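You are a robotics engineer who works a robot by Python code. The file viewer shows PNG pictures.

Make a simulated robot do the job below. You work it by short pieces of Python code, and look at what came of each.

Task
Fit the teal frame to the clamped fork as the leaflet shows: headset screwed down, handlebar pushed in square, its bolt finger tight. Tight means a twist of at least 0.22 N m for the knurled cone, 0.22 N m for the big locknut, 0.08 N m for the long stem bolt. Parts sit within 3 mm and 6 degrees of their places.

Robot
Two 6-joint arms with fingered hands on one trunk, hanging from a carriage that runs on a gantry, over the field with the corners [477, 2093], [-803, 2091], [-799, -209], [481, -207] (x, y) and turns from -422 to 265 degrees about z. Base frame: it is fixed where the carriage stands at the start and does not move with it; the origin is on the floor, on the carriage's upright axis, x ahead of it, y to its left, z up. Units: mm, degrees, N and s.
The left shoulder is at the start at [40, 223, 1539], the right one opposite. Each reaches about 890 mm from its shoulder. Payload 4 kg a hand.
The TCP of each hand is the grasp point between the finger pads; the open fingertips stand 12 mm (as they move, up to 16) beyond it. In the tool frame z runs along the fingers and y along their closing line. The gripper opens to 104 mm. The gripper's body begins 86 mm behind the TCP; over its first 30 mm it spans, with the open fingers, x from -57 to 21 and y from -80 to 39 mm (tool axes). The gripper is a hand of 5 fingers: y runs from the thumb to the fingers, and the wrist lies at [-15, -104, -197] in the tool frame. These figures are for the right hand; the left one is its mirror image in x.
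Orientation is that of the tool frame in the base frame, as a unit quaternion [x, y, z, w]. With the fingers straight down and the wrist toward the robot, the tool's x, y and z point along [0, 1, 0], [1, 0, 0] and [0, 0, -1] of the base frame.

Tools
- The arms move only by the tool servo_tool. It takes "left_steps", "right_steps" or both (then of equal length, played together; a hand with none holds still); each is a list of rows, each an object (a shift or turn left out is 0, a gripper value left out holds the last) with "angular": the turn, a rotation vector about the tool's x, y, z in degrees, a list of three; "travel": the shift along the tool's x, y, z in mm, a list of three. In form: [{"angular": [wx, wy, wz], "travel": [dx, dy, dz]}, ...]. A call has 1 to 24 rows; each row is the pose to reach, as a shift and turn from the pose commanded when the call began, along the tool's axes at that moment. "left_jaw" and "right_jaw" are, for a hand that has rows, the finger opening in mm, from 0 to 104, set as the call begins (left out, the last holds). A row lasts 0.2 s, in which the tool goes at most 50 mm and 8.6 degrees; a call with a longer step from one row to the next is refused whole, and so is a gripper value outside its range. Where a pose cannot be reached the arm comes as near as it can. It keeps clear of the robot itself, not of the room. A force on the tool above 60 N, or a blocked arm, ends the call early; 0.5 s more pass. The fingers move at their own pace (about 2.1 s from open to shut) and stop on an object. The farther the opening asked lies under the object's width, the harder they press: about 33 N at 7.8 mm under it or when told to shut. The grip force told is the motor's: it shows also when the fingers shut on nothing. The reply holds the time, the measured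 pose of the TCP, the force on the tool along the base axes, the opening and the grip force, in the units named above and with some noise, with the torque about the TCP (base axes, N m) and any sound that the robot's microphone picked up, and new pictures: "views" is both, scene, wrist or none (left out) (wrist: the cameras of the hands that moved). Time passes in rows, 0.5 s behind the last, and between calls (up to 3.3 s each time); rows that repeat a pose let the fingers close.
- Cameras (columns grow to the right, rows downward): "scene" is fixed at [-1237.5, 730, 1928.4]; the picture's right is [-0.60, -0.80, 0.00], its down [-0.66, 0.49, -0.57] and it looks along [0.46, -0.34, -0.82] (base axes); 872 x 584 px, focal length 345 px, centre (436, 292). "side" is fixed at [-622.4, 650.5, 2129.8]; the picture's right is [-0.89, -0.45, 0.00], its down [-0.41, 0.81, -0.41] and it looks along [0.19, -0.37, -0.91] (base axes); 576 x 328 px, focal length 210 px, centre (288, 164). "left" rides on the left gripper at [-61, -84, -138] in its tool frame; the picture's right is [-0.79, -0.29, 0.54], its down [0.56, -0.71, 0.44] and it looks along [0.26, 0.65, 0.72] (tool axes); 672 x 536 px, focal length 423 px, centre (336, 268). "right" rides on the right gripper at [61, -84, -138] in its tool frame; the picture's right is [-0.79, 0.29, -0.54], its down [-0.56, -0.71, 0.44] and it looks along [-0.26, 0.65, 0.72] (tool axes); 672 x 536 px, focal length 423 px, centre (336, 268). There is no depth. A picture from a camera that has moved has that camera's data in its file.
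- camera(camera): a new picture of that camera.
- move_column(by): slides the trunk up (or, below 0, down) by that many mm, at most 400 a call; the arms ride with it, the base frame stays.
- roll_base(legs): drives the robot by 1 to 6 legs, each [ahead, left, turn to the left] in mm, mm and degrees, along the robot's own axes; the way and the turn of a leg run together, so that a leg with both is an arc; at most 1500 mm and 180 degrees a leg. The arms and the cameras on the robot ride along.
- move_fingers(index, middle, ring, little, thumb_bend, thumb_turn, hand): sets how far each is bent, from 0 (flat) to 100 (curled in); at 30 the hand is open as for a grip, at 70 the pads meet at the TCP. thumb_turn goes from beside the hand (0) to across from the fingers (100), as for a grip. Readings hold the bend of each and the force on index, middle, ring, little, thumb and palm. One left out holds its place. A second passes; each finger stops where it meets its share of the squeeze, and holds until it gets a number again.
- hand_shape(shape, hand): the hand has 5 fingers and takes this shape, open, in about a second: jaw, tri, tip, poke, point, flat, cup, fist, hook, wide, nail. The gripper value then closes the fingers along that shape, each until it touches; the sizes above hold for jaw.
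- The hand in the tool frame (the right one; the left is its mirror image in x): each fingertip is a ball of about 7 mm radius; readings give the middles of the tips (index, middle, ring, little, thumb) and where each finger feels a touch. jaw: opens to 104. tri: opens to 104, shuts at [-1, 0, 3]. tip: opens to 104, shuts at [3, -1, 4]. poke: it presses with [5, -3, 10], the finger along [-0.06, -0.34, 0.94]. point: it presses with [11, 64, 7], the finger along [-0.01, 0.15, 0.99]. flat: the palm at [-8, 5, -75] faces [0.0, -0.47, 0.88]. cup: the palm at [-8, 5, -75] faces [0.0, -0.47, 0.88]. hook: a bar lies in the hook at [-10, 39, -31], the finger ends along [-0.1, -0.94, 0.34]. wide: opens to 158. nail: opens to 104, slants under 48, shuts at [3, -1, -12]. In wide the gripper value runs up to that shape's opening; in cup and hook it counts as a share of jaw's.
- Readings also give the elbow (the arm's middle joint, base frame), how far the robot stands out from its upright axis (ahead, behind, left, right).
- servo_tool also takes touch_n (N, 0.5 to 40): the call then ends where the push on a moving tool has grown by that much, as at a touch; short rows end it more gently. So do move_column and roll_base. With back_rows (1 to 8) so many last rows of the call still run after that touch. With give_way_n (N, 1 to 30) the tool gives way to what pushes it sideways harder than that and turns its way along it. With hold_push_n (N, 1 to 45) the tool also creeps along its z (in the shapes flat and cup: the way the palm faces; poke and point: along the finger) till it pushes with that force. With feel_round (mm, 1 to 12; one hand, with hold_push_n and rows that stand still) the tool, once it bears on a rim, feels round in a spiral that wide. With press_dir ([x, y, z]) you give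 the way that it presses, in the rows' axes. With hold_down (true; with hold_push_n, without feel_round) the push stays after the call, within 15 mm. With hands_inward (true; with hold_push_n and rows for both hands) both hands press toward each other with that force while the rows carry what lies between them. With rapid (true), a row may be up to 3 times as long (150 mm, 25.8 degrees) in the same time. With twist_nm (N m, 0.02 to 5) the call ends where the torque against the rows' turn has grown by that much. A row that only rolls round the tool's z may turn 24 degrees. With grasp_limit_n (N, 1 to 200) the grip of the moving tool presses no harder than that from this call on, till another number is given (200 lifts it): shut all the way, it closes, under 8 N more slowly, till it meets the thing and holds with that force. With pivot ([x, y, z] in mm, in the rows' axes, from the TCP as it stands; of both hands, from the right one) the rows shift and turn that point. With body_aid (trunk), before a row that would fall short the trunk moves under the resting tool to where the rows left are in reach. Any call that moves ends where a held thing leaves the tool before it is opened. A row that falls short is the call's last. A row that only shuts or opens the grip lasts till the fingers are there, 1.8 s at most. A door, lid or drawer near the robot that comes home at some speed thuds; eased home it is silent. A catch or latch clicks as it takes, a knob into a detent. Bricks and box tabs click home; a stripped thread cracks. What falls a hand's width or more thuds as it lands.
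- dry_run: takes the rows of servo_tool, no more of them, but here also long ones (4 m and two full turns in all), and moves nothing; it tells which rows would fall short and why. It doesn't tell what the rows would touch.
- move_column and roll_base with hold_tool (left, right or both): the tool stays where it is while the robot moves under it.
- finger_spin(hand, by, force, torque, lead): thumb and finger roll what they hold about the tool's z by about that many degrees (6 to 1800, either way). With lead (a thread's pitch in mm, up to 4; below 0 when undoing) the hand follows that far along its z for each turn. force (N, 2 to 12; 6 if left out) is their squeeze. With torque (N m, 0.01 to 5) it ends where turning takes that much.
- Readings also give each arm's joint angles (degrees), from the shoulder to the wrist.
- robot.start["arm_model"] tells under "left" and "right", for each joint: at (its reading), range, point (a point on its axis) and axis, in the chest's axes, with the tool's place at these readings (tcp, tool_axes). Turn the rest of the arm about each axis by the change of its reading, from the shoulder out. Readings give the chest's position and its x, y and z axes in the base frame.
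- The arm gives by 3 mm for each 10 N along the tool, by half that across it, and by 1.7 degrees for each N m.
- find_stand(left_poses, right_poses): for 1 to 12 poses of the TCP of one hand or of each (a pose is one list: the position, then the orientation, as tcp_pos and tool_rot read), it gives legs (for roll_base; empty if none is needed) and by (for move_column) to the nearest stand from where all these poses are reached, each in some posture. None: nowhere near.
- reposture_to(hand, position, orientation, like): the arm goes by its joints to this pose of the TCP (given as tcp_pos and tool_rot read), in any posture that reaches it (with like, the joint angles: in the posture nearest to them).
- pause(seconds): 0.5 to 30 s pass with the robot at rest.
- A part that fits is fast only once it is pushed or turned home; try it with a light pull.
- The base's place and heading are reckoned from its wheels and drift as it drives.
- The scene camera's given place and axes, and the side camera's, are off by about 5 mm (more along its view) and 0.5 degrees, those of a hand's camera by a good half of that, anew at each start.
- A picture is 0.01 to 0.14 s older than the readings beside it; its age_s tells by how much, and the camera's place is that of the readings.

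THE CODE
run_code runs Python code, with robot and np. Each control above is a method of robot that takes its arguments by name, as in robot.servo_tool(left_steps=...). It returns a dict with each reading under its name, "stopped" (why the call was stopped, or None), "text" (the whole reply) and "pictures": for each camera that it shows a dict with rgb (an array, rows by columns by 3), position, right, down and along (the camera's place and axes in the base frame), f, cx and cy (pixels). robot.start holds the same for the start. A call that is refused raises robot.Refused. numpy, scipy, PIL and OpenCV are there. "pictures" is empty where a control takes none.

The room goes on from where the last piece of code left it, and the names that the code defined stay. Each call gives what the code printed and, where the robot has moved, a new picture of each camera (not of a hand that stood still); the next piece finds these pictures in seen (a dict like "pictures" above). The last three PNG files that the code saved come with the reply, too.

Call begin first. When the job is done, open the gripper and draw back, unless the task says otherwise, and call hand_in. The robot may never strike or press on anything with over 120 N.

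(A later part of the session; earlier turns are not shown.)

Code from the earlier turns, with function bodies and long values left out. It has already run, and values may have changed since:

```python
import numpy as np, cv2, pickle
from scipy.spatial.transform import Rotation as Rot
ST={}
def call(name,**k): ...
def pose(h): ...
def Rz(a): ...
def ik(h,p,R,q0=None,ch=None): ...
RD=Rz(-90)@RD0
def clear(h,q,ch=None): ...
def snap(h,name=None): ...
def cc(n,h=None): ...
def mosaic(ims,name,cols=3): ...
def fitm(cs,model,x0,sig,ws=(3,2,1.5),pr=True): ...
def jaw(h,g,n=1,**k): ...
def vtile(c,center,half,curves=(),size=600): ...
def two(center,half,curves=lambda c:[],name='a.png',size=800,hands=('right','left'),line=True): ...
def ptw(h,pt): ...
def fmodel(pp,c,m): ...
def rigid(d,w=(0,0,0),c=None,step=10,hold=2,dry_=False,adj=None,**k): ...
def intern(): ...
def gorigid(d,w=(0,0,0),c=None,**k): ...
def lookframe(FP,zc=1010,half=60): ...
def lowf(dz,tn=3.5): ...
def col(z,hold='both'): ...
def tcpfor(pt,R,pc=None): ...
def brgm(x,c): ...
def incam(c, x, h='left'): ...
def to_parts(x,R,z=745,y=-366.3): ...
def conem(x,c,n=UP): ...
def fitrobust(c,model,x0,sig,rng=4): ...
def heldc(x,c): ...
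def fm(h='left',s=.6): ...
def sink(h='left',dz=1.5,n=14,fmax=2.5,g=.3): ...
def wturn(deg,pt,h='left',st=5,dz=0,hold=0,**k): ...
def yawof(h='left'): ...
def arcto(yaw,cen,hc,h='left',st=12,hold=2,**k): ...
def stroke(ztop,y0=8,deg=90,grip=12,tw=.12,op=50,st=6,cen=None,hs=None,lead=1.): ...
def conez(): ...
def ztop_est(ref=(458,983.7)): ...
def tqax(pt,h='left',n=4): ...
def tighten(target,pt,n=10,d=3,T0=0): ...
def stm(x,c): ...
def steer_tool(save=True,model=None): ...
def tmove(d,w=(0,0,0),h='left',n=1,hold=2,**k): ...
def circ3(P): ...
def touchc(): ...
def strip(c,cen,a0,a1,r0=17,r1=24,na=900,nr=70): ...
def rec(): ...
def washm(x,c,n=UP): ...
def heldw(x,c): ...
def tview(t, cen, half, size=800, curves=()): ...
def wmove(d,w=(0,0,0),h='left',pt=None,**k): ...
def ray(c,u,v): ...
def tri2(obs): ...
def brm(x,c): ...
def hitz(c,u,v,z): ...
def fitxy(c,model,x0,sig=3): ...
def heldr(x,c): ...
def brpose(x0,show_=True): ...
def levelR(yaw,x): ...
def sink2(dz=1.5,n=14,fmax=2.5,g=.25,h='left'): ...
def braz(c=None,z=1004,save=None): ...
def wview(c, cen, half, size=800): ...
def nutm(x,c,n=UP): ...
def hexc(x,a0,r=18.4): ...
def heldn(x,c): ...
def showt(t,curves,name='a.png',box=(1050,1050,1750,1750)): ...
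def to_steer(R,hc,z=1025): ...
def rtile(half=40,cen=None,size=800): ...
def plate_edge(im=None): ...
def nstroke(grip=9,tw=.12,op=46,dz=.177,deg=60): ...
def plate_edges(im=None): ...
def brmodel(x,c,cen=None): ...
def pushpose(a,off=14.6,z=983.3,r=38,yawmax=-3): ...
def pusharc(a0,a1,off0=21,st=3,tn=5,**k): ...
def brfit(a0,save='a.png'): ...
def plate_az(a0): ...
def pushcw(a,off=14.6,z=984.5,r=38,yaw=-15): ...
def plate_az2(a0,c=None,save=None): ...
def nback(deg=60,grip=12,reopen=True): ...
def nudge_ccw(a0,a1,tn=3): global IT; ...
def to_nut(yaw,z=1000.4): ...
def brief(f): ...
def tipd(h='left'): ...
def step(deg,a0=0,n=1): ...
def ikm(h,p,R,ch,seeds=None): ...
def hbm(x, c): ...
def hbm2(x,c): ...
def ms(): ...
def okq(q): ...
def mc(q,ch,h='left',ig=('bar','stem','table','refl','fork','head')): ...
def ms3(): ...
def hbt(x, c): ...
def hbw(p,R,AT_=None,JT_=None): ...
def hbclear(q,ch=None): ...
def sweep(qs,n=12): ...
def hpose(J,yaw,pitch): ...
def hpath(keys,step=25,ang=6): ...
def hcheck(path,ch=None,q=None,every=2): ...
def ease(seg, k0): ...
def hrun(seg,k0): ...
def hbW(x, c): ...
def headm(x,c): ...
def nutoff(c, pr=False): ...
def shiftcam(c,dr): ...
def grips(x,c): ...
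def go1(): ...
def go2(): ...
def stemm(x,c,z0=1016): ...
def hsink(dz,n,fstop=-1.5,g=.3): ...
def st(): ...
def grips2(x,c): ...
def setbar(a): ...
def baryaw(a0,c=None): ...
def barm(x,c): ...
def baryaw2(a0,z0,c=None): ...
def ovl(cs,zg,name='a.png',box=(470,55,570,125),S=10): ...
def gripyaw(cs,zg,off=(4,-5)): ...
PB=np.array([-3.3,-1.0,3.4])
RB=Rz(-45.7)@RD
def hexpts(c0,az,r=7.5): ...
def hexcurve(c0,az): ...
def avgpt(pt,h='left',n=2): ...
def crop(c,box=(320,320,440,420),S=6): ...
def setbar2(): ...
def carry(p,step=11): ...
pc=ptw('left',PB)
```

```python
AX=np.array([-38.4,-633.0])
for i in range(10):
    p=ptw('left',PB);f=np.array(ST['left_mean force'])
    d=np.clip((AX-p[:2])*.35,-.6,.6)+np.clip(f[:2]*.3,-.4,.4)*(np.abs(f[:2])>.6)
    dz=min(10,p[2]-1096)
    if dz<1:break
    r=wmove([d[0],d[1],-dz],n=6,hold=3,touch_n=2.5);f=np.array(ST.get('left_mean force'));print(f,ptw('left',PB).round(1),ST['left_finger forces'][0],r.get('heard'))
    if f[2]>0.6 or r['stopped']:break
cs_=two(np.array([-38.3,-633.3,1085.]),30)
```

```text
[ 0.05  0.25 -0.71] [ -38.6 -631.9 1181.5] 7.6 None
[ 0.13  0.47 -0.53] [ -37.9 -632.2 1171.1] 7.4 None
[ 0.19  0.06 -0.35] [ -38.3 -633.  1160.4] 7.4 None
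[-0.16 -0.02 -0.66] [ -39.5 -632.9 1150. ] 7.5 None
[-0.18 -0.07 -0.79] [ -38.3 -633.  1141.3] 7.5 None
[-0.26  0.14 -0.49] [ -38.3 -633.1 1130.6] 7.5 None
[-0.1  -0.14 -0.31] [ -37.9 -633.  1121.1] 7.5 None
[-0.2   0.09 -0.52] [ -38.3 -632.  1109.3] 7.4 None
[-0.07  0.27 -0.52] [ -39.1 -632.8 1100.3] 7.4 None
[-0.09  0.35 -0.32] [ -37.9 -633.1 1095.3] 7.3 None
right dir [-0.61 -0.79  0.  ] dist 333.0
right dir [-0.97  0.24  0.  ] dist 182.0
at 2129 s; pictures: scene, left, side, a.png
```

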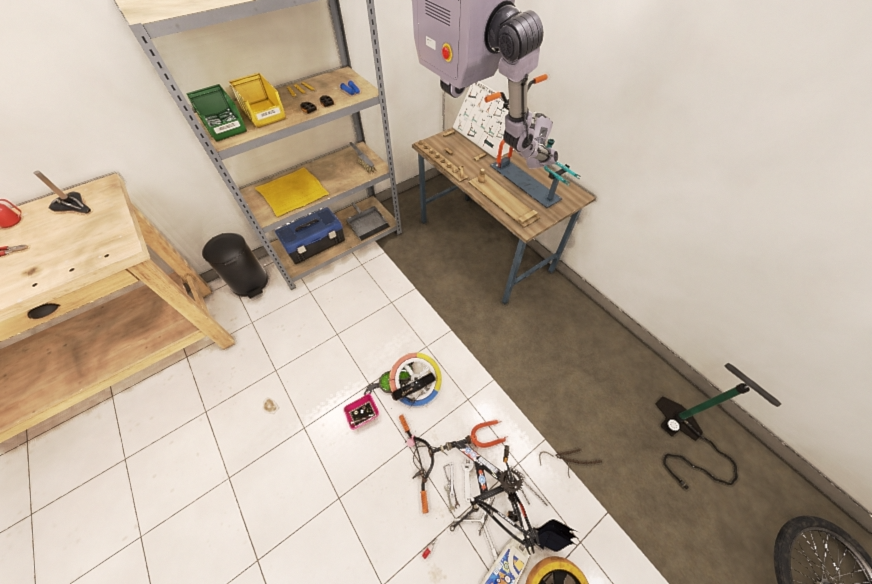

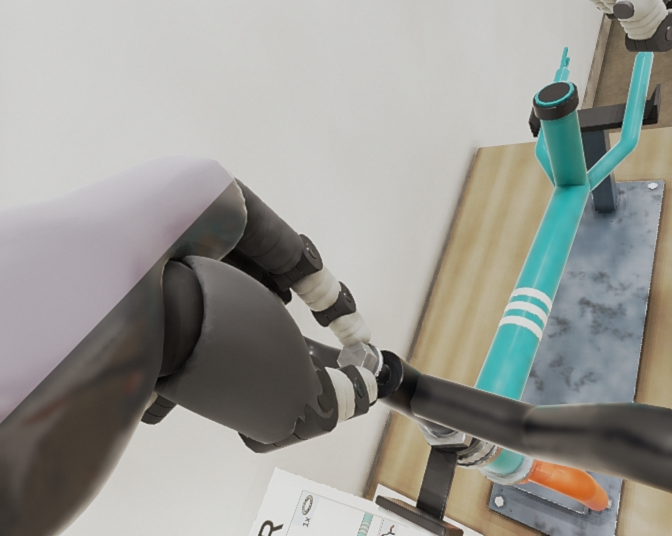

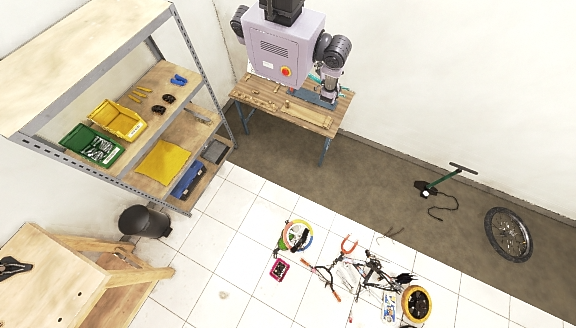

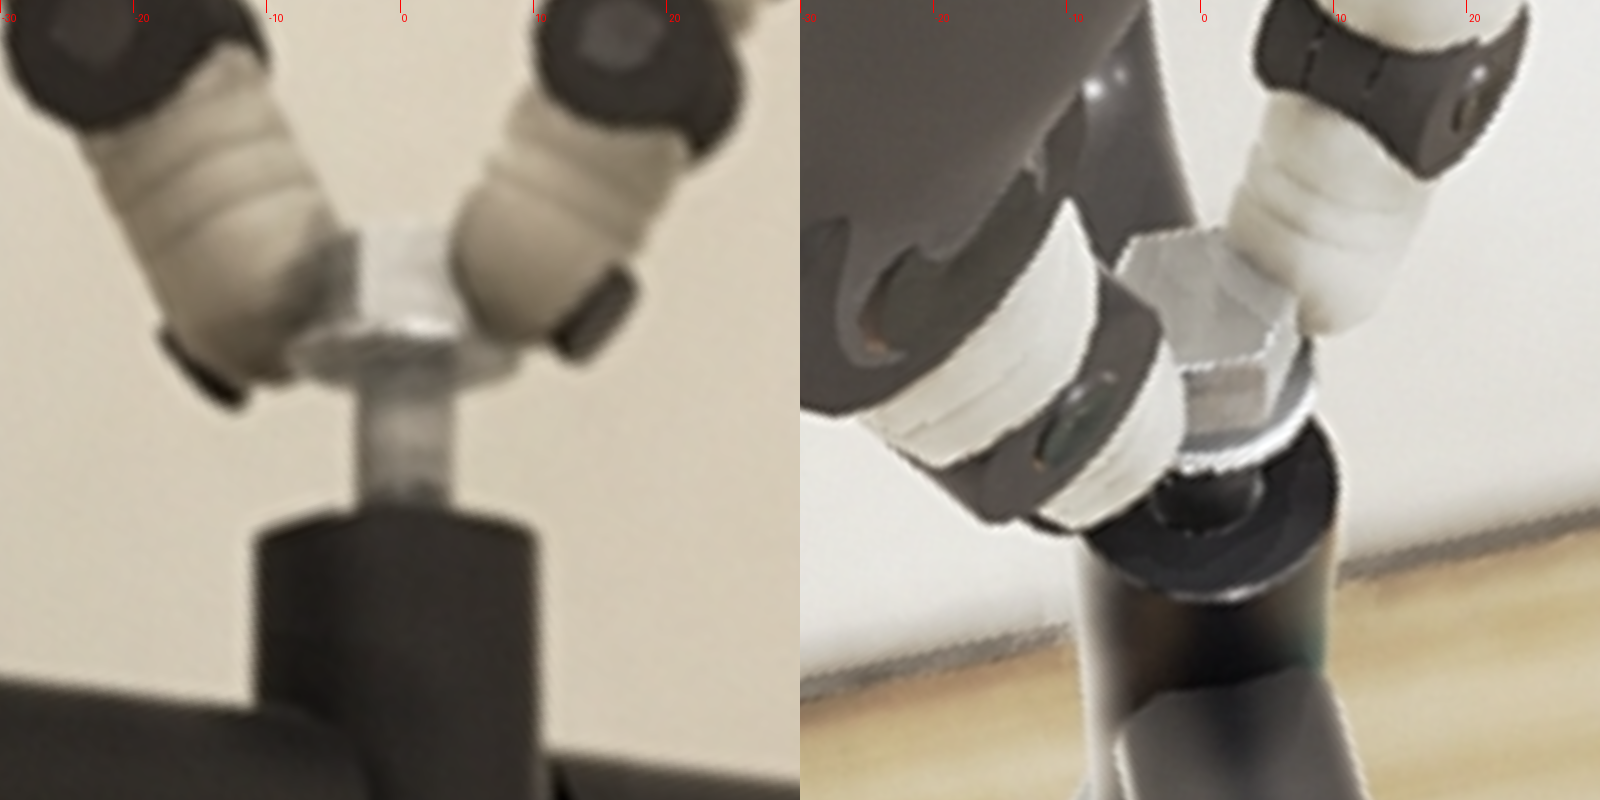

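```python
for i in range(14):
    r=wmove([0,0,-1.1],n=1,hold=3);f=np.array(ST['left_mean force']);print(f,ptw('left',PB).round(1),ST['left_finger forces'][0],r.get('heard'))
    if f[2]>0.7 or r.get('heard'):break
cs_=two(np.array([-38.3,-633.3,1080.]),20)
```

```text
[-0.67  0.53 -0.52] [ -38.  -633.1 1095.3] 7.3 None
[ 0.11  0.64 -0.36] [ -38.6 -633.2 1093.5] 7.5 None
[0.48 1.29 0.01] [ -39.1 -633.8 1092.3] 6.7 None
[ 0.58  0.84 -0.15] [ -39.  -633.6 1092.2] 6.9 None
[ 0.18  0.17 -0.39] [ -38.2 -633.6 1091.8] 7.2 None
[ 0.25  0.17 -0.32] [ -39.2 -633.1 1089.6] 7.4 None
[-0.05 -0.22 -0.36] [ -39.9 -633.4 1089.1] 7.3 None
[ 1.04  2.19 -1.41] [ -39.5 -632.4 1087. ] 6.0 None
[-0.2   3.73 -0.27] [ -39.6 -632.7 1086.7] 6.1 None
[-1.32  3.14  2.05] [ -38.7 -633.3 1086. ] 6.9 None
right dir [-0.61 -0.79  0.  ] dist 332.0
right dir [-0.97  0.24  0.  ] dist 179.0
at 2138 s; pictures: scene, left, side, a.png
```

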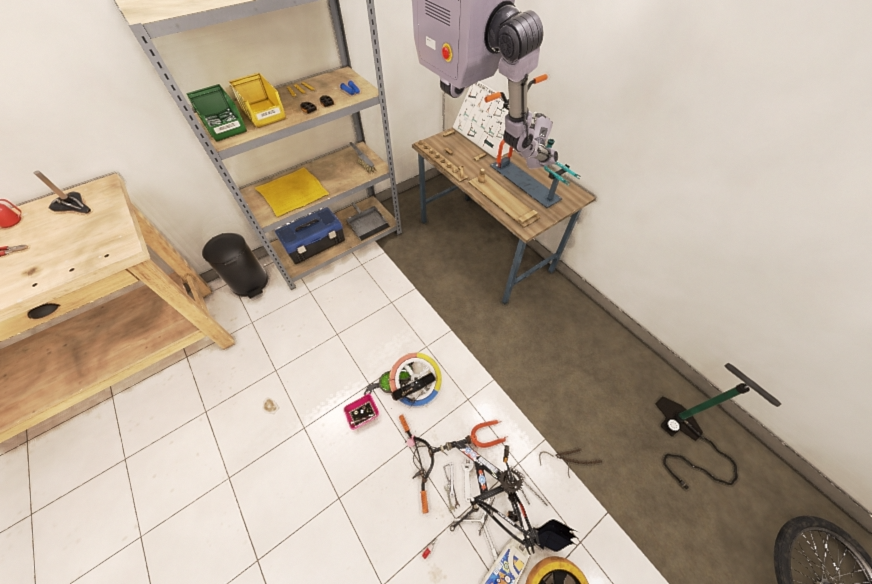

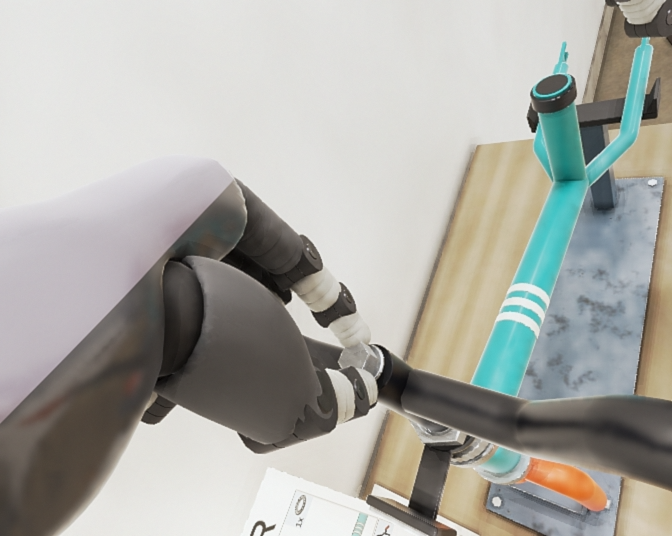

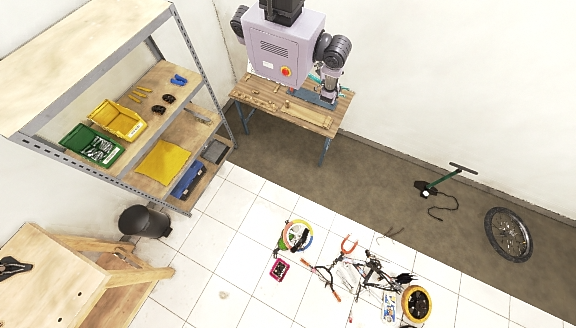

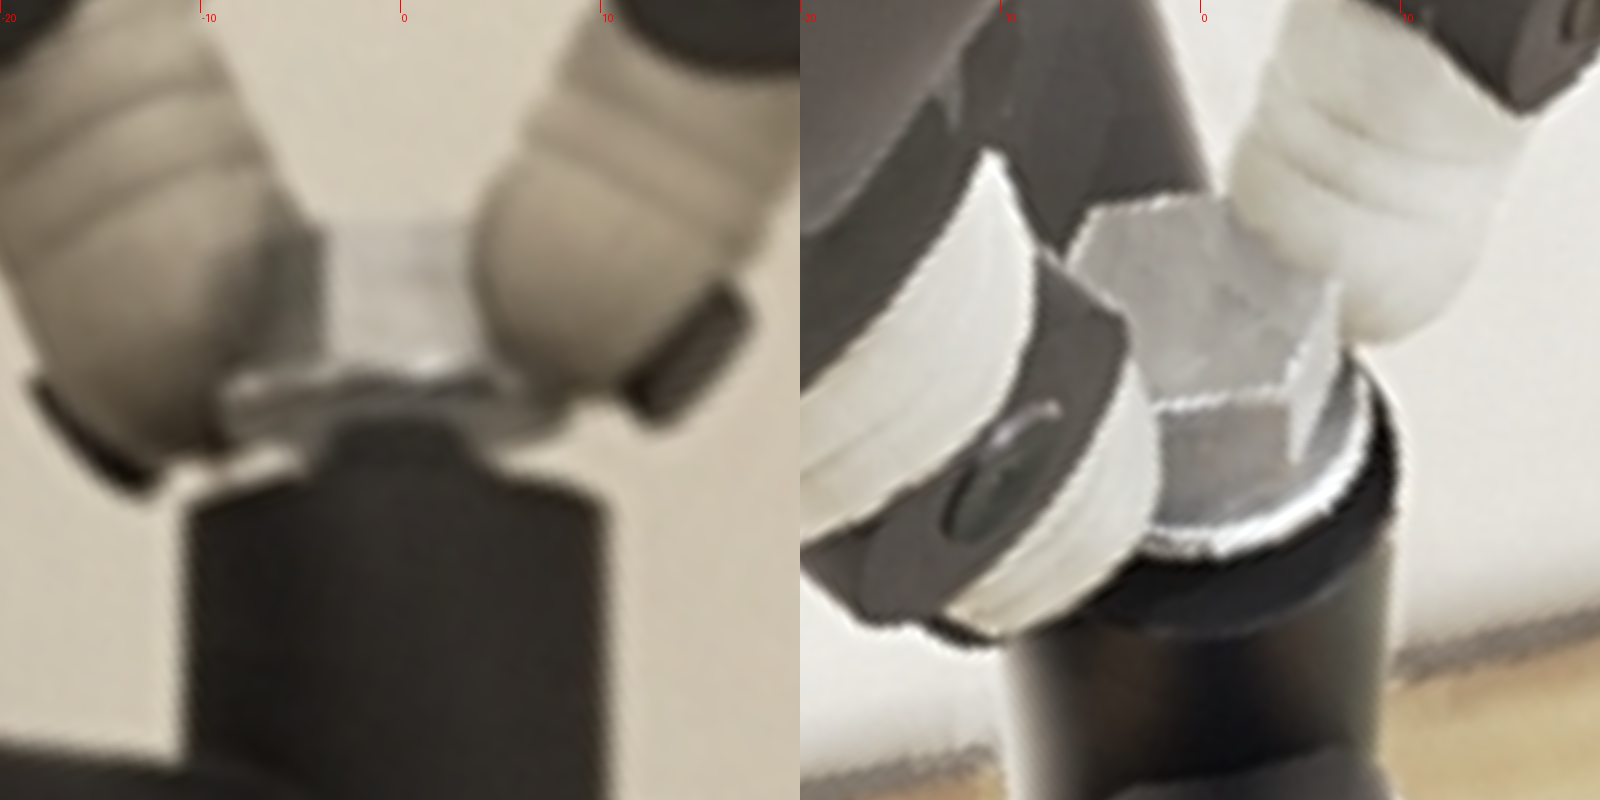

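```python
r=jaw('left',24,5);print(r.get('heard'),fm())
R=pose('left')[1];w=np.degrees(Rot.from_matrix(RB@R.T).as_rotvec());print(w)
r=wmove([0,0,0.5],w,pt=PB,n=3,hold=2)
print(avgpt(PB),fm())
cs_=two(np.array([-38.3,-633.3,1080.]),20)
```

```text
None [-0.01  0.23 -0.13]
[ 0.98 -2.4   0.1 ]
[ -38.39 -633.72 1085.61] [-0.07  0.05 -0.02]
right dir [-0.61 -0.79  0.  ] dist 332.0
right dir [-0.98  0.19  0.  ] dist 178.0
at 2144 s; pictures: scene, left, side, a.png
```

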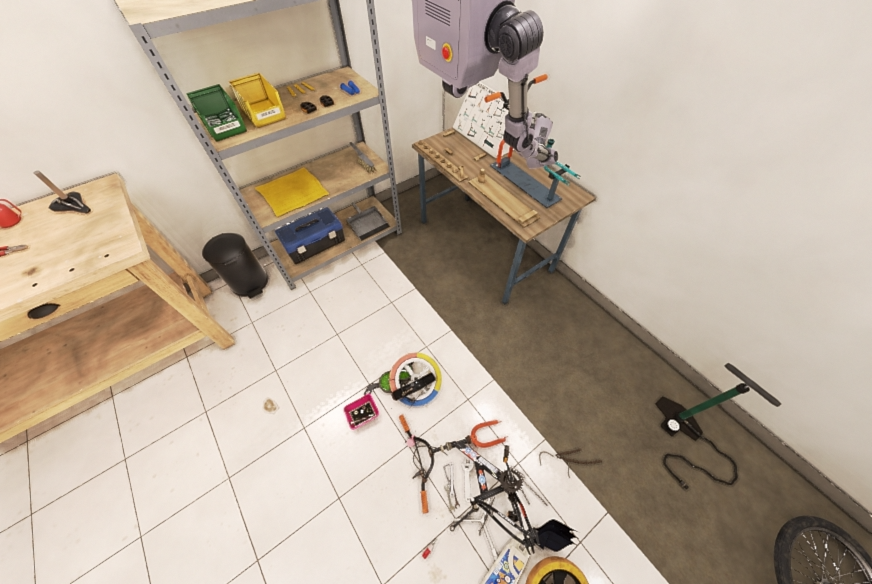

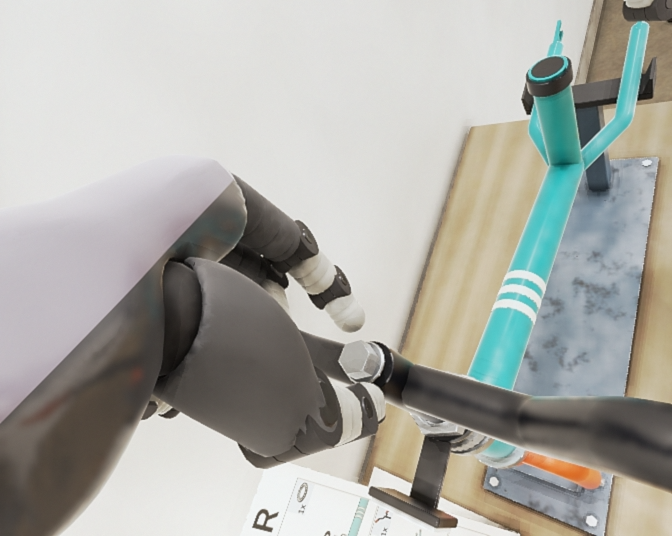

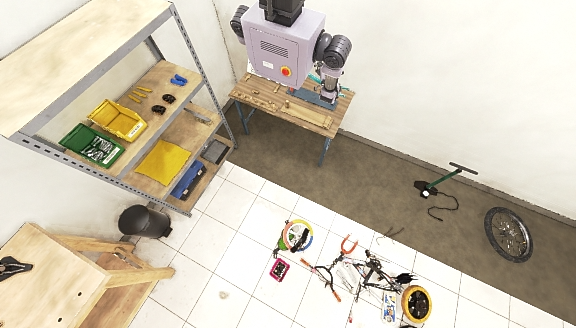

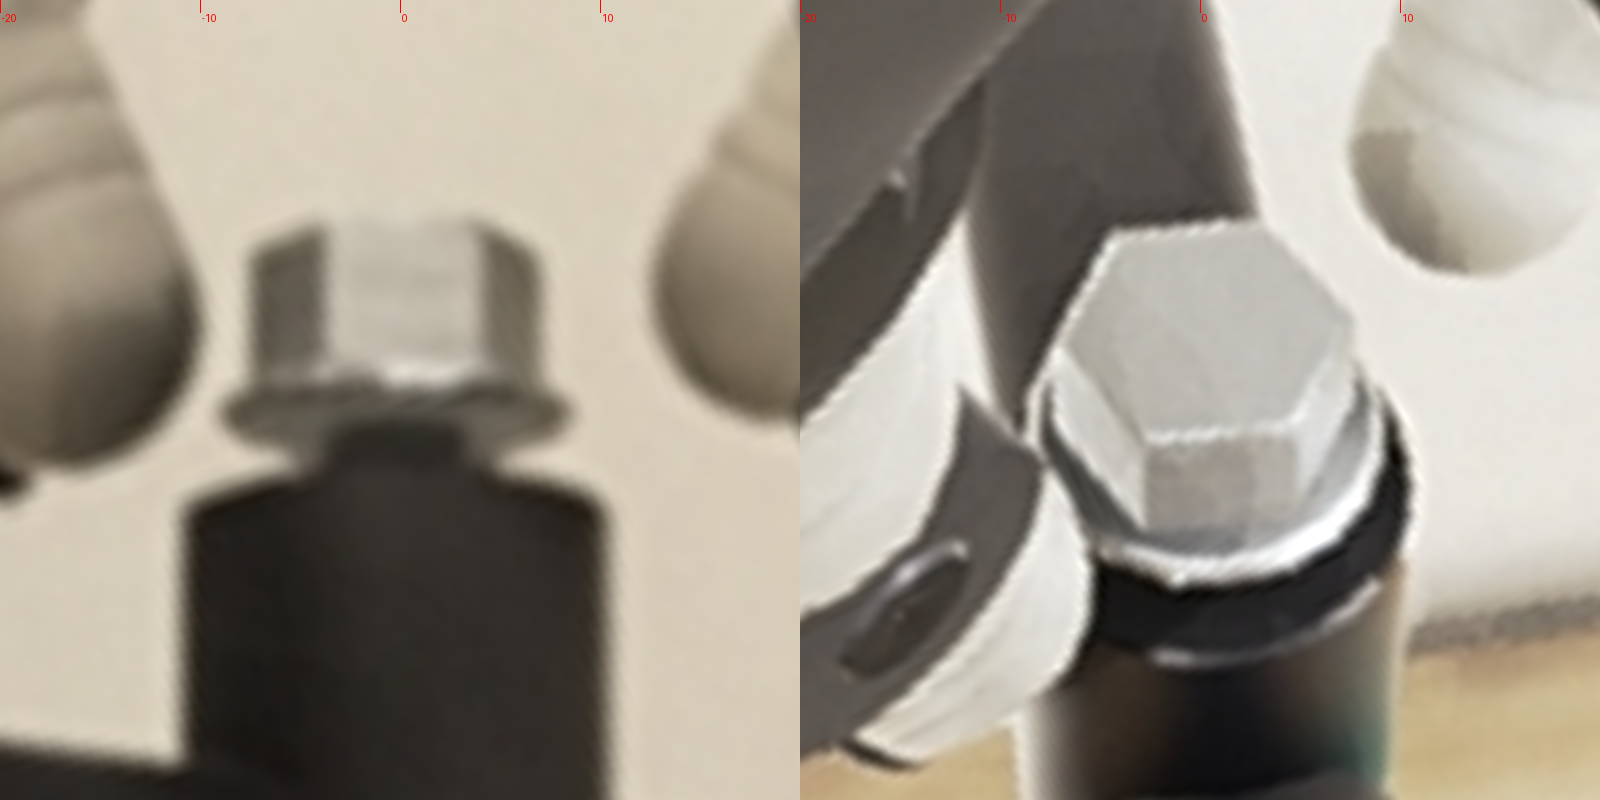

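```python
q=np.array(ST['left_joint angles'])
for yw in(-15.7,-45.7,-75.7):
    R=Rz(yw)@RD;q1,e=ik('left',tcpfor([-38.4,-633.3,1083],R,PB),R,q);m=clear('left',q1);print(yw,np.round(q1),round(e,1),{k:round(v[0]) for k,v in m.items() if v[0]<45})
AXB=np.array([-38.4,-633.4])
def bstroke(deg=60,grip=7,tw=.06,back=60,zt=None):
    jaw('left',3,4,grasp_limit_n=grip);f=fm();g=ST['left_finger_gap'];tc=[ST['left_touch'][0],ST['left_touch'][4]] if ST.get('left_touch') else None
    print('F',f,'gap',g,tc,end=' | ')
    r=wturn(deg,PB,st=6,dz=1.25*deg/360,twist_nm=tw,hold=1)
    if r['stopped']: return r
    jaw('left',21,1)
    p=ptw('left',PB);d=np.r_[np.clip((AXB-p[:2])*.4,-.6,.6),0 if zt is None else np.clip((zt-p[2])*.4,-.6,.6)];dl=pose('left')[1].T@d
    n=6;rows=[{'angular':[0,0,-back*(i+1)/n],'travel':[float(v) for v in dl*(i+1)/n]} for i in range(n)]
    call('servo_tool',left_steps=rows+[rows[-1]],pivot=[float(v) for v in PB])
    return r
def rt(): return vtile(cc(snap('right')),np.array([-38.3,-633.3,1080.]),15,[],450)
def lt(): return vtile(cc(snap('left')),np.array([-38.3,-633.3,1082.]),15,[],450)
r=bstroke(30);ims=[rt()];im2=[lt()]
for i in range(2):
    if r['stopped']:break
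    r=bstroke();ims.append(rt());im2.append(lt())
mosaic(ims+im2,'a.png',cols=len(ims))
```

```text
-15.7 [ 12.  -9.   0. 101.   1. -77. -16.] 0.0 {'bar': 43, 'stem': 6, 'barc': 16, 'bar2': 36, 'ris1': 35, 'ris2': 29}
-45.7 [ 17.  -0.   0.  97.  25. -87. -41.] 0.0 {'stem': 6, 'barc': 19, 'bar2': 29, 'ris1': 44, 'ris2': 23}
-75.7 [ 26.   3.   0.  86.  39. -99. -66.] 0.0 {'stem': 6, 'barc': 20, 'bar2': 43, 'ris2': 38}
F [0.6  0.85 0.04] gap 11.5 [[-4.6, 4.8, 3.6], [-1.9, -7.7, 4.0]] | yaw -75.5 c [ -39.1 -633.  1084.4] F [0.7 1.2 0.6] T [ 0.    0.01 -0.01] [5.4, 0.0, 0.1, 0.0, 6.3, 0.0] None None
F [-0.61 -0.94  0.27] gap 8.7 [[-4.6, 4.3, 5.4], [-1.0, -8.2, 2.8]] | yaw -75.7 c [ -39.3 -633.9 1085.6] F [-1.4  1.1  0.9] T [0.   0.02 0.02] [8.1, 0.1, 0.0, 0.0, 5.7, 0.1] None None
F [-0.23  0.8   0.48] gap 10.8 [[-4.8, 5.3, 4.7], [-1.3, -7.4, 2.9]] | yaw -75.5 c [ -38.  -631.6 1086.4] F [ 0.3 -0.2  0. ] T [-0.01  0.01  0.03] [6.4, 0.0, 0.0, 0.0, 5.1, 0.0] None None
at 2168 s; pictures: scene, left, side, a.png
```

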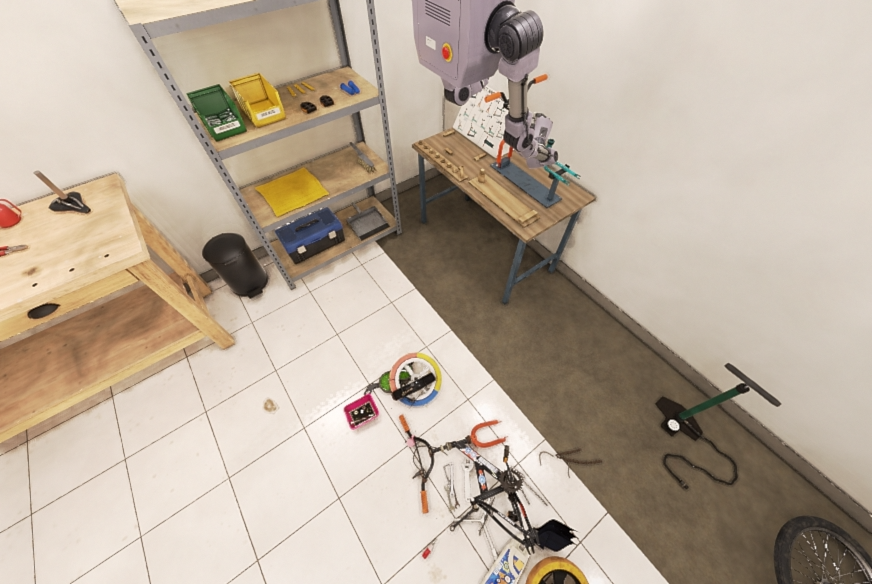

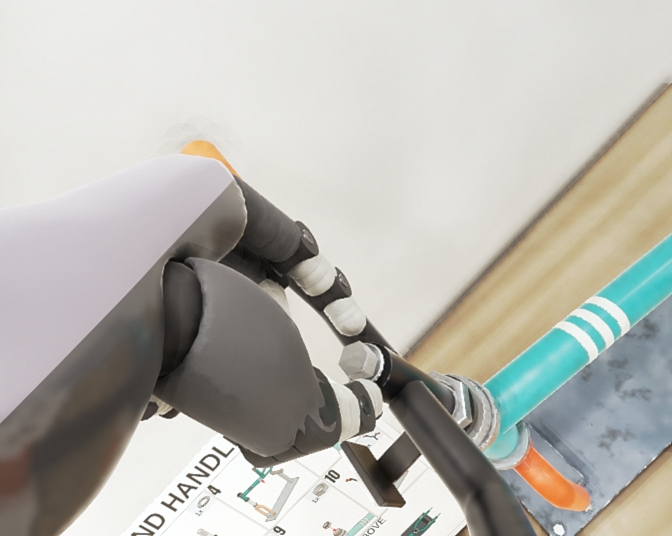

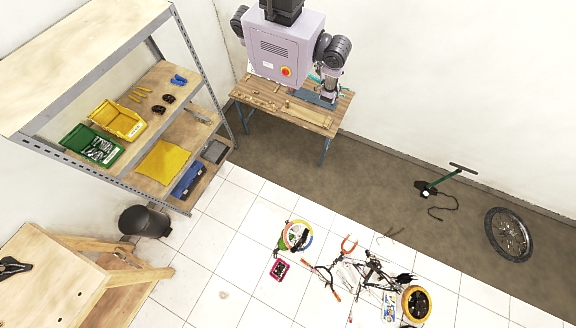

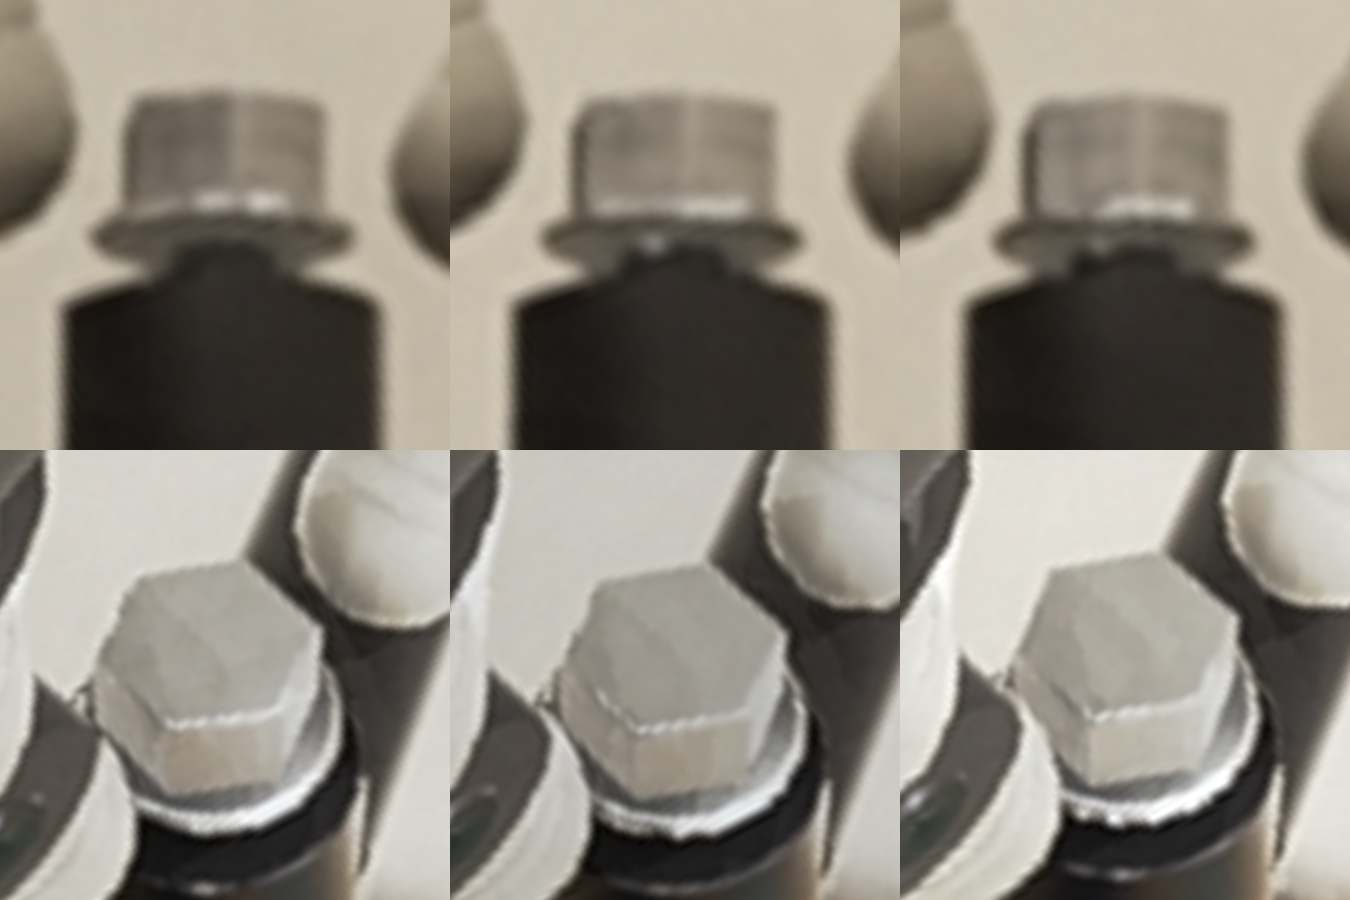

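```python
from scipy import ndimage as ndi
def hexfit(z,a0=0):
    c=cc(snap('left'))
    def m(x,c):
        P=hexpts([x[0],x[1],z],x[2],7.4);return [np.linspace(P[i]*.85+P[i+1]*.15,P[i]*.15+P[i+1]*.85,7) for i in range(6)]
    x=fitm([c],m,np.array([-38.4,-633.3,a0]),[2,2,12],(3,2,1.5),pr=False);return x.round(1)
def gapm():
    im=np.array(vtile(cc(snap('right')),np.array([-38.3,-633.3,1075.]),15,[],300)).astype(float).mean(2)
    bg=np.median(im[:8,130:170]);col_=im[:,140:158].mean(1)
    t=np.argmax(col_<bg-18)
    cl=im[:,[55,56,57,240,241,242]].mean(1);s=299-np.argmax(cl[::-1]>90)
    return round((s-t)/10,1)
print(hexfit(1086.3),gapm())
zt=1085.0;ims=[];im2=[]
for i in range(6):
    r=bstroke(zt=zt);zt-=.2
    if r['stopped']:break
    print('     ',hexfit(zt+1.5),gapm(),round(yawof(),1))
    if i%2: ims.append(rt());im2.append(lt())
mosaic(ims+im2,'a.png',cols=len(ims))
```

```text
[ -38.3 -633.7    1.7] 13.5
F [0.05 1.32 0.17] gap 11.9 [[-5.1, 5.9, 3.3], [-1.0, -7.6, 3.3]] | yaw -75.7 c [ -38.9 -632.8 1085.8] F [1.9 3.8 0.3] T [ 0.01 -0.03  0.  ] [4.6, 0.1, 0.0, 0.0, 6.2, 0.0] None None
      [ -38.3 -633.5    2. ] 13.3 -15.6
F [0.03 1.31 1.1 ] gap 10.3 [[-4.6, 6.6, 5.2], [-1.4, -8.3, 4.1]] | yaw -75.8 c [ -38.3 -633.8 1084.3] F [1.3 0.8 1. ] T [ 0.02 -0.01  0.01] [3.1, 0.0, 0.0, 0.0, 4.2, 0.0] None None
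      [ -37.8 -633.5   13.9] 12.7 -15.5
F [-0.68  0.11  0.26] gap 10.0 [[-6.2, 6.0, 5.2], [-0.5, -8.3, 2.9]] | yaw -75.6 c [ -37.6 -632.1 1083.9] F [-2.4  1.8  0.8] T [ 0.   -0.01  0.02] [7.4, 0.0, 0.0, 0.0, 5.0, 0.1] None None
      [ -37.9 -632.9   10.7] 12.8 -15.5
F [-0.34  0.42 -0.43] gap 10.7 [[-6.4, 5.3, 4.7], [0.5, -8.5, 2.7]] | yaw -75.6 c [ -39.3 -632.3 1082.6] F [-0.8  3.3  1.1] T [0.   0.04 0.01] [6.8, 0.0, 0.0, 0.1, 5.8, 0.0] None None
      [ -38.7 -632.2    7.4] 12.4 -15.6
F [ 0.07  1.15 -0.05] gap 14.1 [[-5.5, 5.0, 3.6], [-1.1, -7.7, 2.1]] | yaw -75.8 c [ -38.9 -633.  1085.5] F [-1.  -0.1 -1.2] T [-0.02  0.02  0.  ] [5.6, 0.1, 0.1, 0.1, 5.0, 0.1] None None
      [ -37.8 -632.8    6. ] 12.3 -15.3
F [-0.26  1.33  0.31] gap 10.5 [[-4.8, 6.2, 4.8], [-0.1, -7.6, 3.0]] | yaw -75.5 c [ -37.7 -633.1 1084. ] F [-0.6  1.8  0.3] T [0.02 0.01 0.  ] [6.3, 0.0, 0.0, 0.1, 6.0, 0.1] None None
      [ -39.5 -632.9    6.2] 12.3 -15.4
at 2216 s; pictures: scene, side, a.png
```

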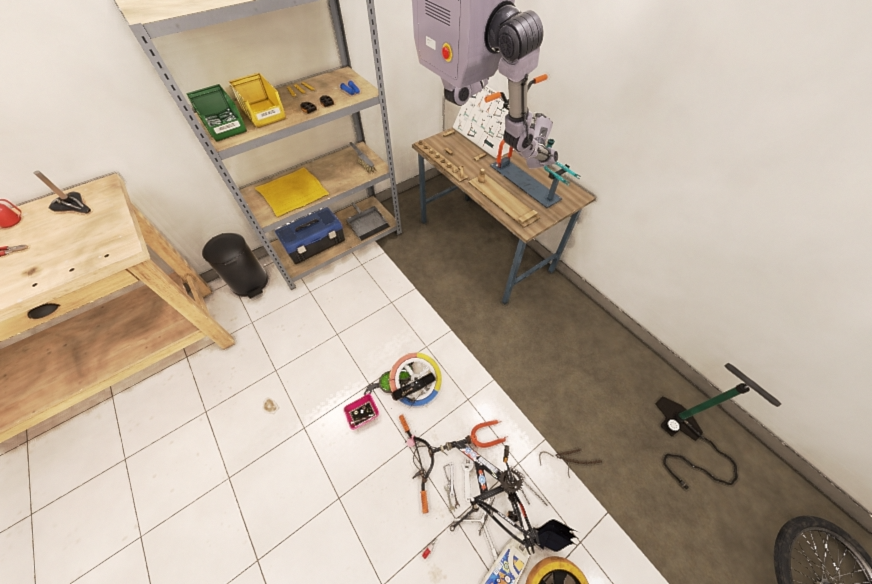

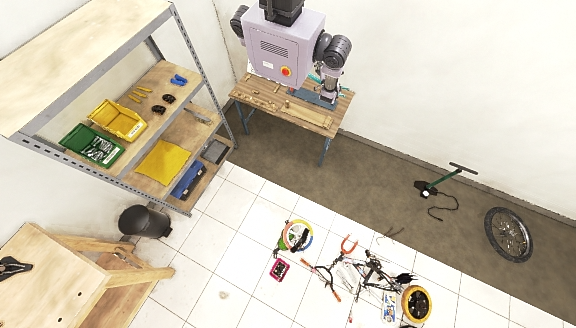

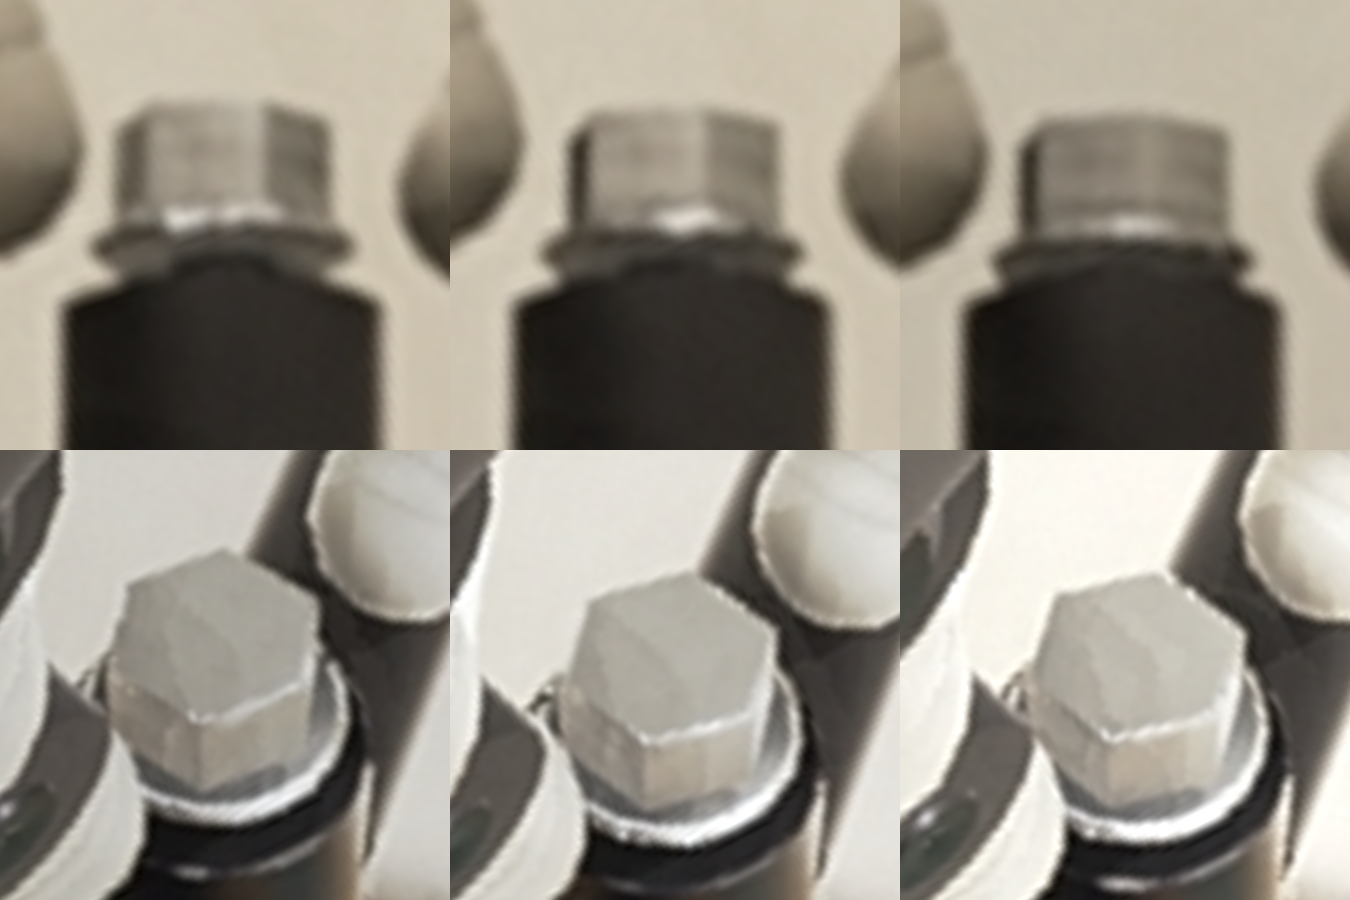

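```python
ims=[];im2=[]
for i in range(12):
    r=bstroke(grip=8.5,zt=zt);zt-=.2
    if r['stopped']:break
    print('     ',hexfit(zt+1.5),gapm(),round(yawof(),1))
    if i%4==3: ims.append(rt());im2.append(lt())
mosaic(ims+im2,'a.png',cols=len(ims))
```

```text
F [-0.48  2.37  0.11] gap 11.1 [[-5.1, 5.2, 3.5], [-0.7, -8.4, 2.8]] | yaw -75.7 c [ -38.9 -632.9 1083.1] F [2.9 1.1 0.8] T [ 0.03 -0.05  0.02] [6.2, 0.0, 0.0, 0.0, 8.4, 0.0] None None
      [ -38.5 -632.7    2.9] 12.2 -15.4
F [-0.12  1.36  0.42] gap 9.9 [[-5.3, 4.9, 5.5], [-0.6, -9.3, 3.4]] | yaw -75.8 c [ -37.3 -633.9 1084.5] F [-1.7  0.9 -0.4] T [0.   0.01 0.02] [9.2, 0.0, 0.1, 0.0, 6.7, 0.2] None None
      [ -39.1 -634.6   -0.3] 11.9 -15.6
F [-0.12  1.79  1.1 ] gap 11.8 [[-4.8, 5.6, 5.5], [-0.6, -8.2, 3.1]] | yaw -75.8 c [ -38.7 -634.  1083.1] F [-0.3  2.8  0.8] T [0.02 0.03 0.01] [8.7, 0.0, 0.1, 0.0, 7.8, 0.1] None None
      [ -38.6 -633.     4.6] 11.6 -15.4
F [-1.46 -0.35  1.21] gap 7.1 [[-4.7, 5.7, 5.5], [0.0, -6.1, 3.0]] | yaw -75.8 c [ -38.6 -633.5 1082.3] F [-0.5  1.3  3. ] T [0.02 0.   0.01] [10.8, 0.0, 0.0, 0.0, 8.5, 0.0] None None
      [ -38.5 -632.7    3.8] 11.5 -15.5
F [-0.56  0.59  0.25] gap 8.5 [[-4.5, 5.0, 4.8], [-1.8, -8.4, 3.1]] | yaw -75.8 c [ -38.3 -633.5 1083.1] F [-0.8  0.1 -0.4] T [0.01 0.03 0.03] [4.7, 0.0, 0.0, 0.0, 3.0, 0.0] None None
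      [ -38.6 -633.6    6.5] 11.1 -15.6
F [-0.13  0.8   0.09] gap 10.4 [[-6.5, 5.1, 3.8], [0.5, -7.1, 1.6]] | yaw -75.8 c [ -37.1 -632.9 1083.7] F [0.3 0.3 0.7] T [0. 0. 0.] [7.8, 0.0, 0.0, 0.1, 7.5, 0.0] None None
      [ -38.7 -632.7    7.4] 10.8 -15.5
F [-0.43  1.47  0.34] gap 11.4 [[-6.0, 5.1, 3.3], [-0.6, -7.9, 2.9]] | yaw -75.6 c [ -39.4 -633.1 1082.2] F [-0.2  0.8 -0.6] T [0.01 0.   0.02] [6.8, 0.0, 0.1, 0.0, 6.9, 0.0] None None
      [ -38.1 -633.1    4.6] 10.8 -15.5
F [-0.72  1.25  0.06] gap 11.3 [[-4.7, 5.7, 2.7], [-0.5, -8.1, 3.3]] | yaw -75.7 c [ -37.3 -633.7 1083.4] F [0.9 0.6 1.4] T [ 0.01  0.03 -0.01] [7.6, 0.0, 0.1, 0.0, 7.3, 0.1] None None
      [ -38.9 -632.6    4.5] 10.6 -15.4
F [-0.67  0.91  0.59] gap 10.2 [[-4.9, 4.1, 4.6], [0.0, -9.0, 2.7]] | yaw -75.6 c [ -38.7 -632.5 1081.4] F [-0.2  1.5  0.2] T [0.01 0.06 0.02] [8.0, 0.0, 0.0, 0.0, 7.4, 0.0] None None
      [ -38.6 -632.1   11.6] 10.2 -15.5
F [0.44 1.37 0.16] gap 11.0 [[-6.1, 5.7, 3.3], [-0.9, -8.1, 2.9]] | yaw -75.6 c [ -38.  -631.5 1082.4] F [0.7 1.7 0.5] T [ 0.03  0.02 -0.03] [7.0, 0.0, 0.0, 0.1, 6.7, 0.0] None None
      [ -38.3 -633.4  -15.9] 9.6 -15.6
F [-0.02  2.4   0.56] gap 10.5 [[-4.0, 6.1, 5.1], [-1.6, -9.0, 3.5]] | yaw -52.5 c [ -39.1 -632.8 1081.4] F [ 1.3  2.1 -0.4] T [0.02 0.03 0.04] [7.2, 0.1, 0.1, 0.0, 8.9, 0.1] stopped in row 7 (left hand): the torque grew by the amount asked; the commanded pose is now the measured one None
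at 2304 s; pictures: scene, left, side, a.png
```

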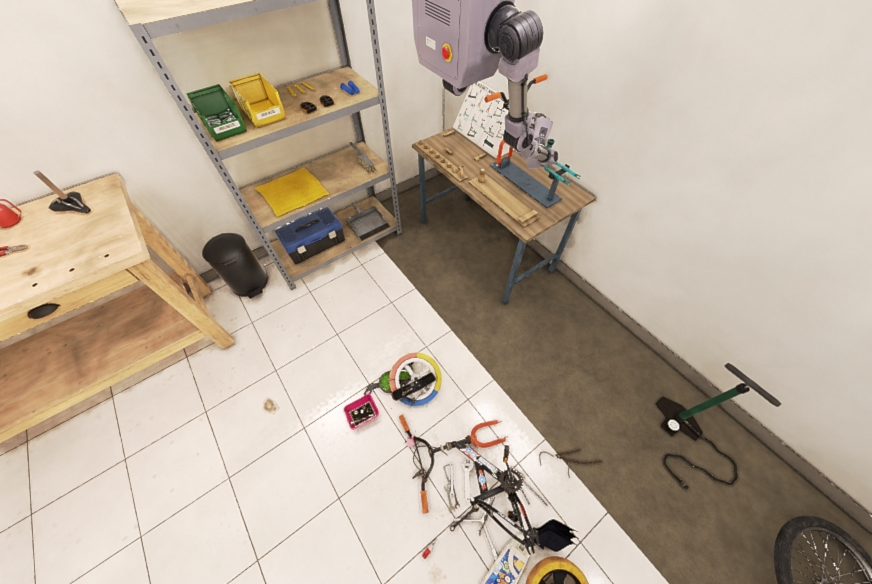

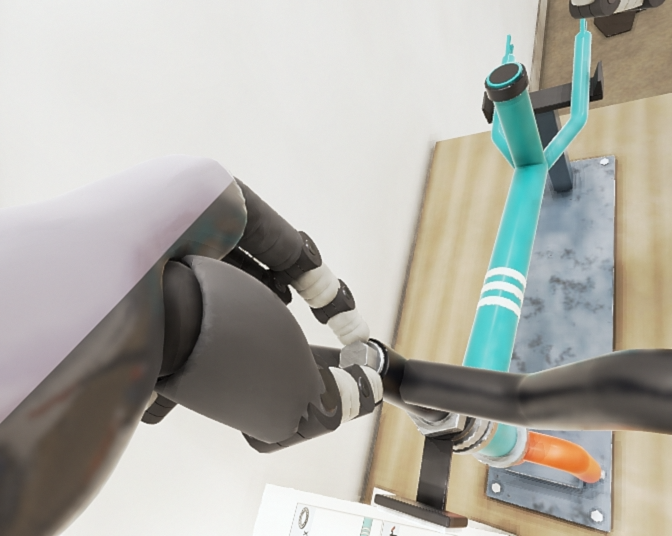

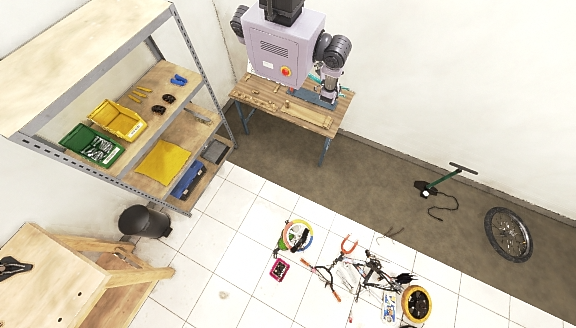

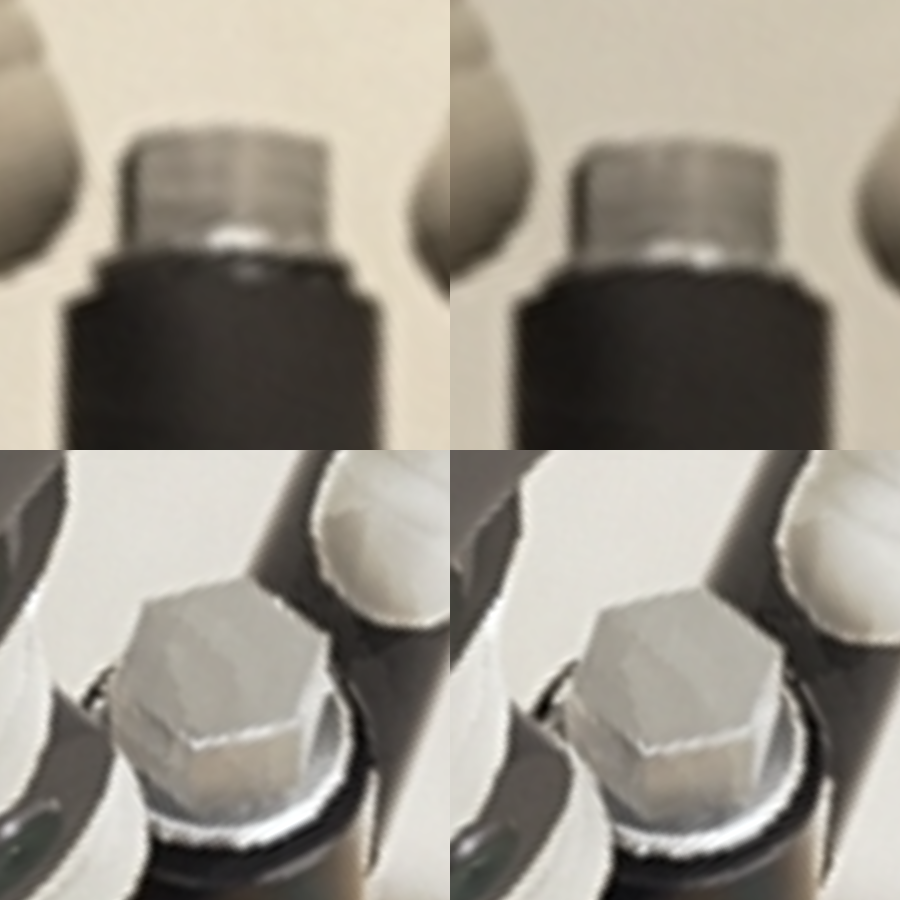

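```python
print(tqax(PB,n=6),ST['left_finger forces'],ST['left_touch'])
jaw('left',22,4)
T0=tqax(PB,n=6);print(T0)
print(hexfit(1081.7,0),hexfit(1081.7,30),gapm(),yawof())
cs_=two(np.array([-38.3,-633.3,1078.]),20)
```

```text
(array([ 0.01,  0.02, -0.01]), array([ 2.08, -2.11,  0.26])) [6.2, 0.0, 0.0, 0.1, 10.6, 0.1] [[-5.5, 3.4, 3.7], None, None, None, [-2.2, -6.8, 3.0]]
(array([0.  , 0.  , 0.03]), array([ 0.01,  0.06, -0.01]))
[ -39.  -633.9  -12.6] [ -38.8 -634.    39.3] 9.1 -52.464288783800626
right dir [-0.61 -0.79  0.  ] dist 331.0
right dir [-0.95  0.31  0.  ] dist 176.0
at 2313 s; pictures: scene, left, side, a.png
```

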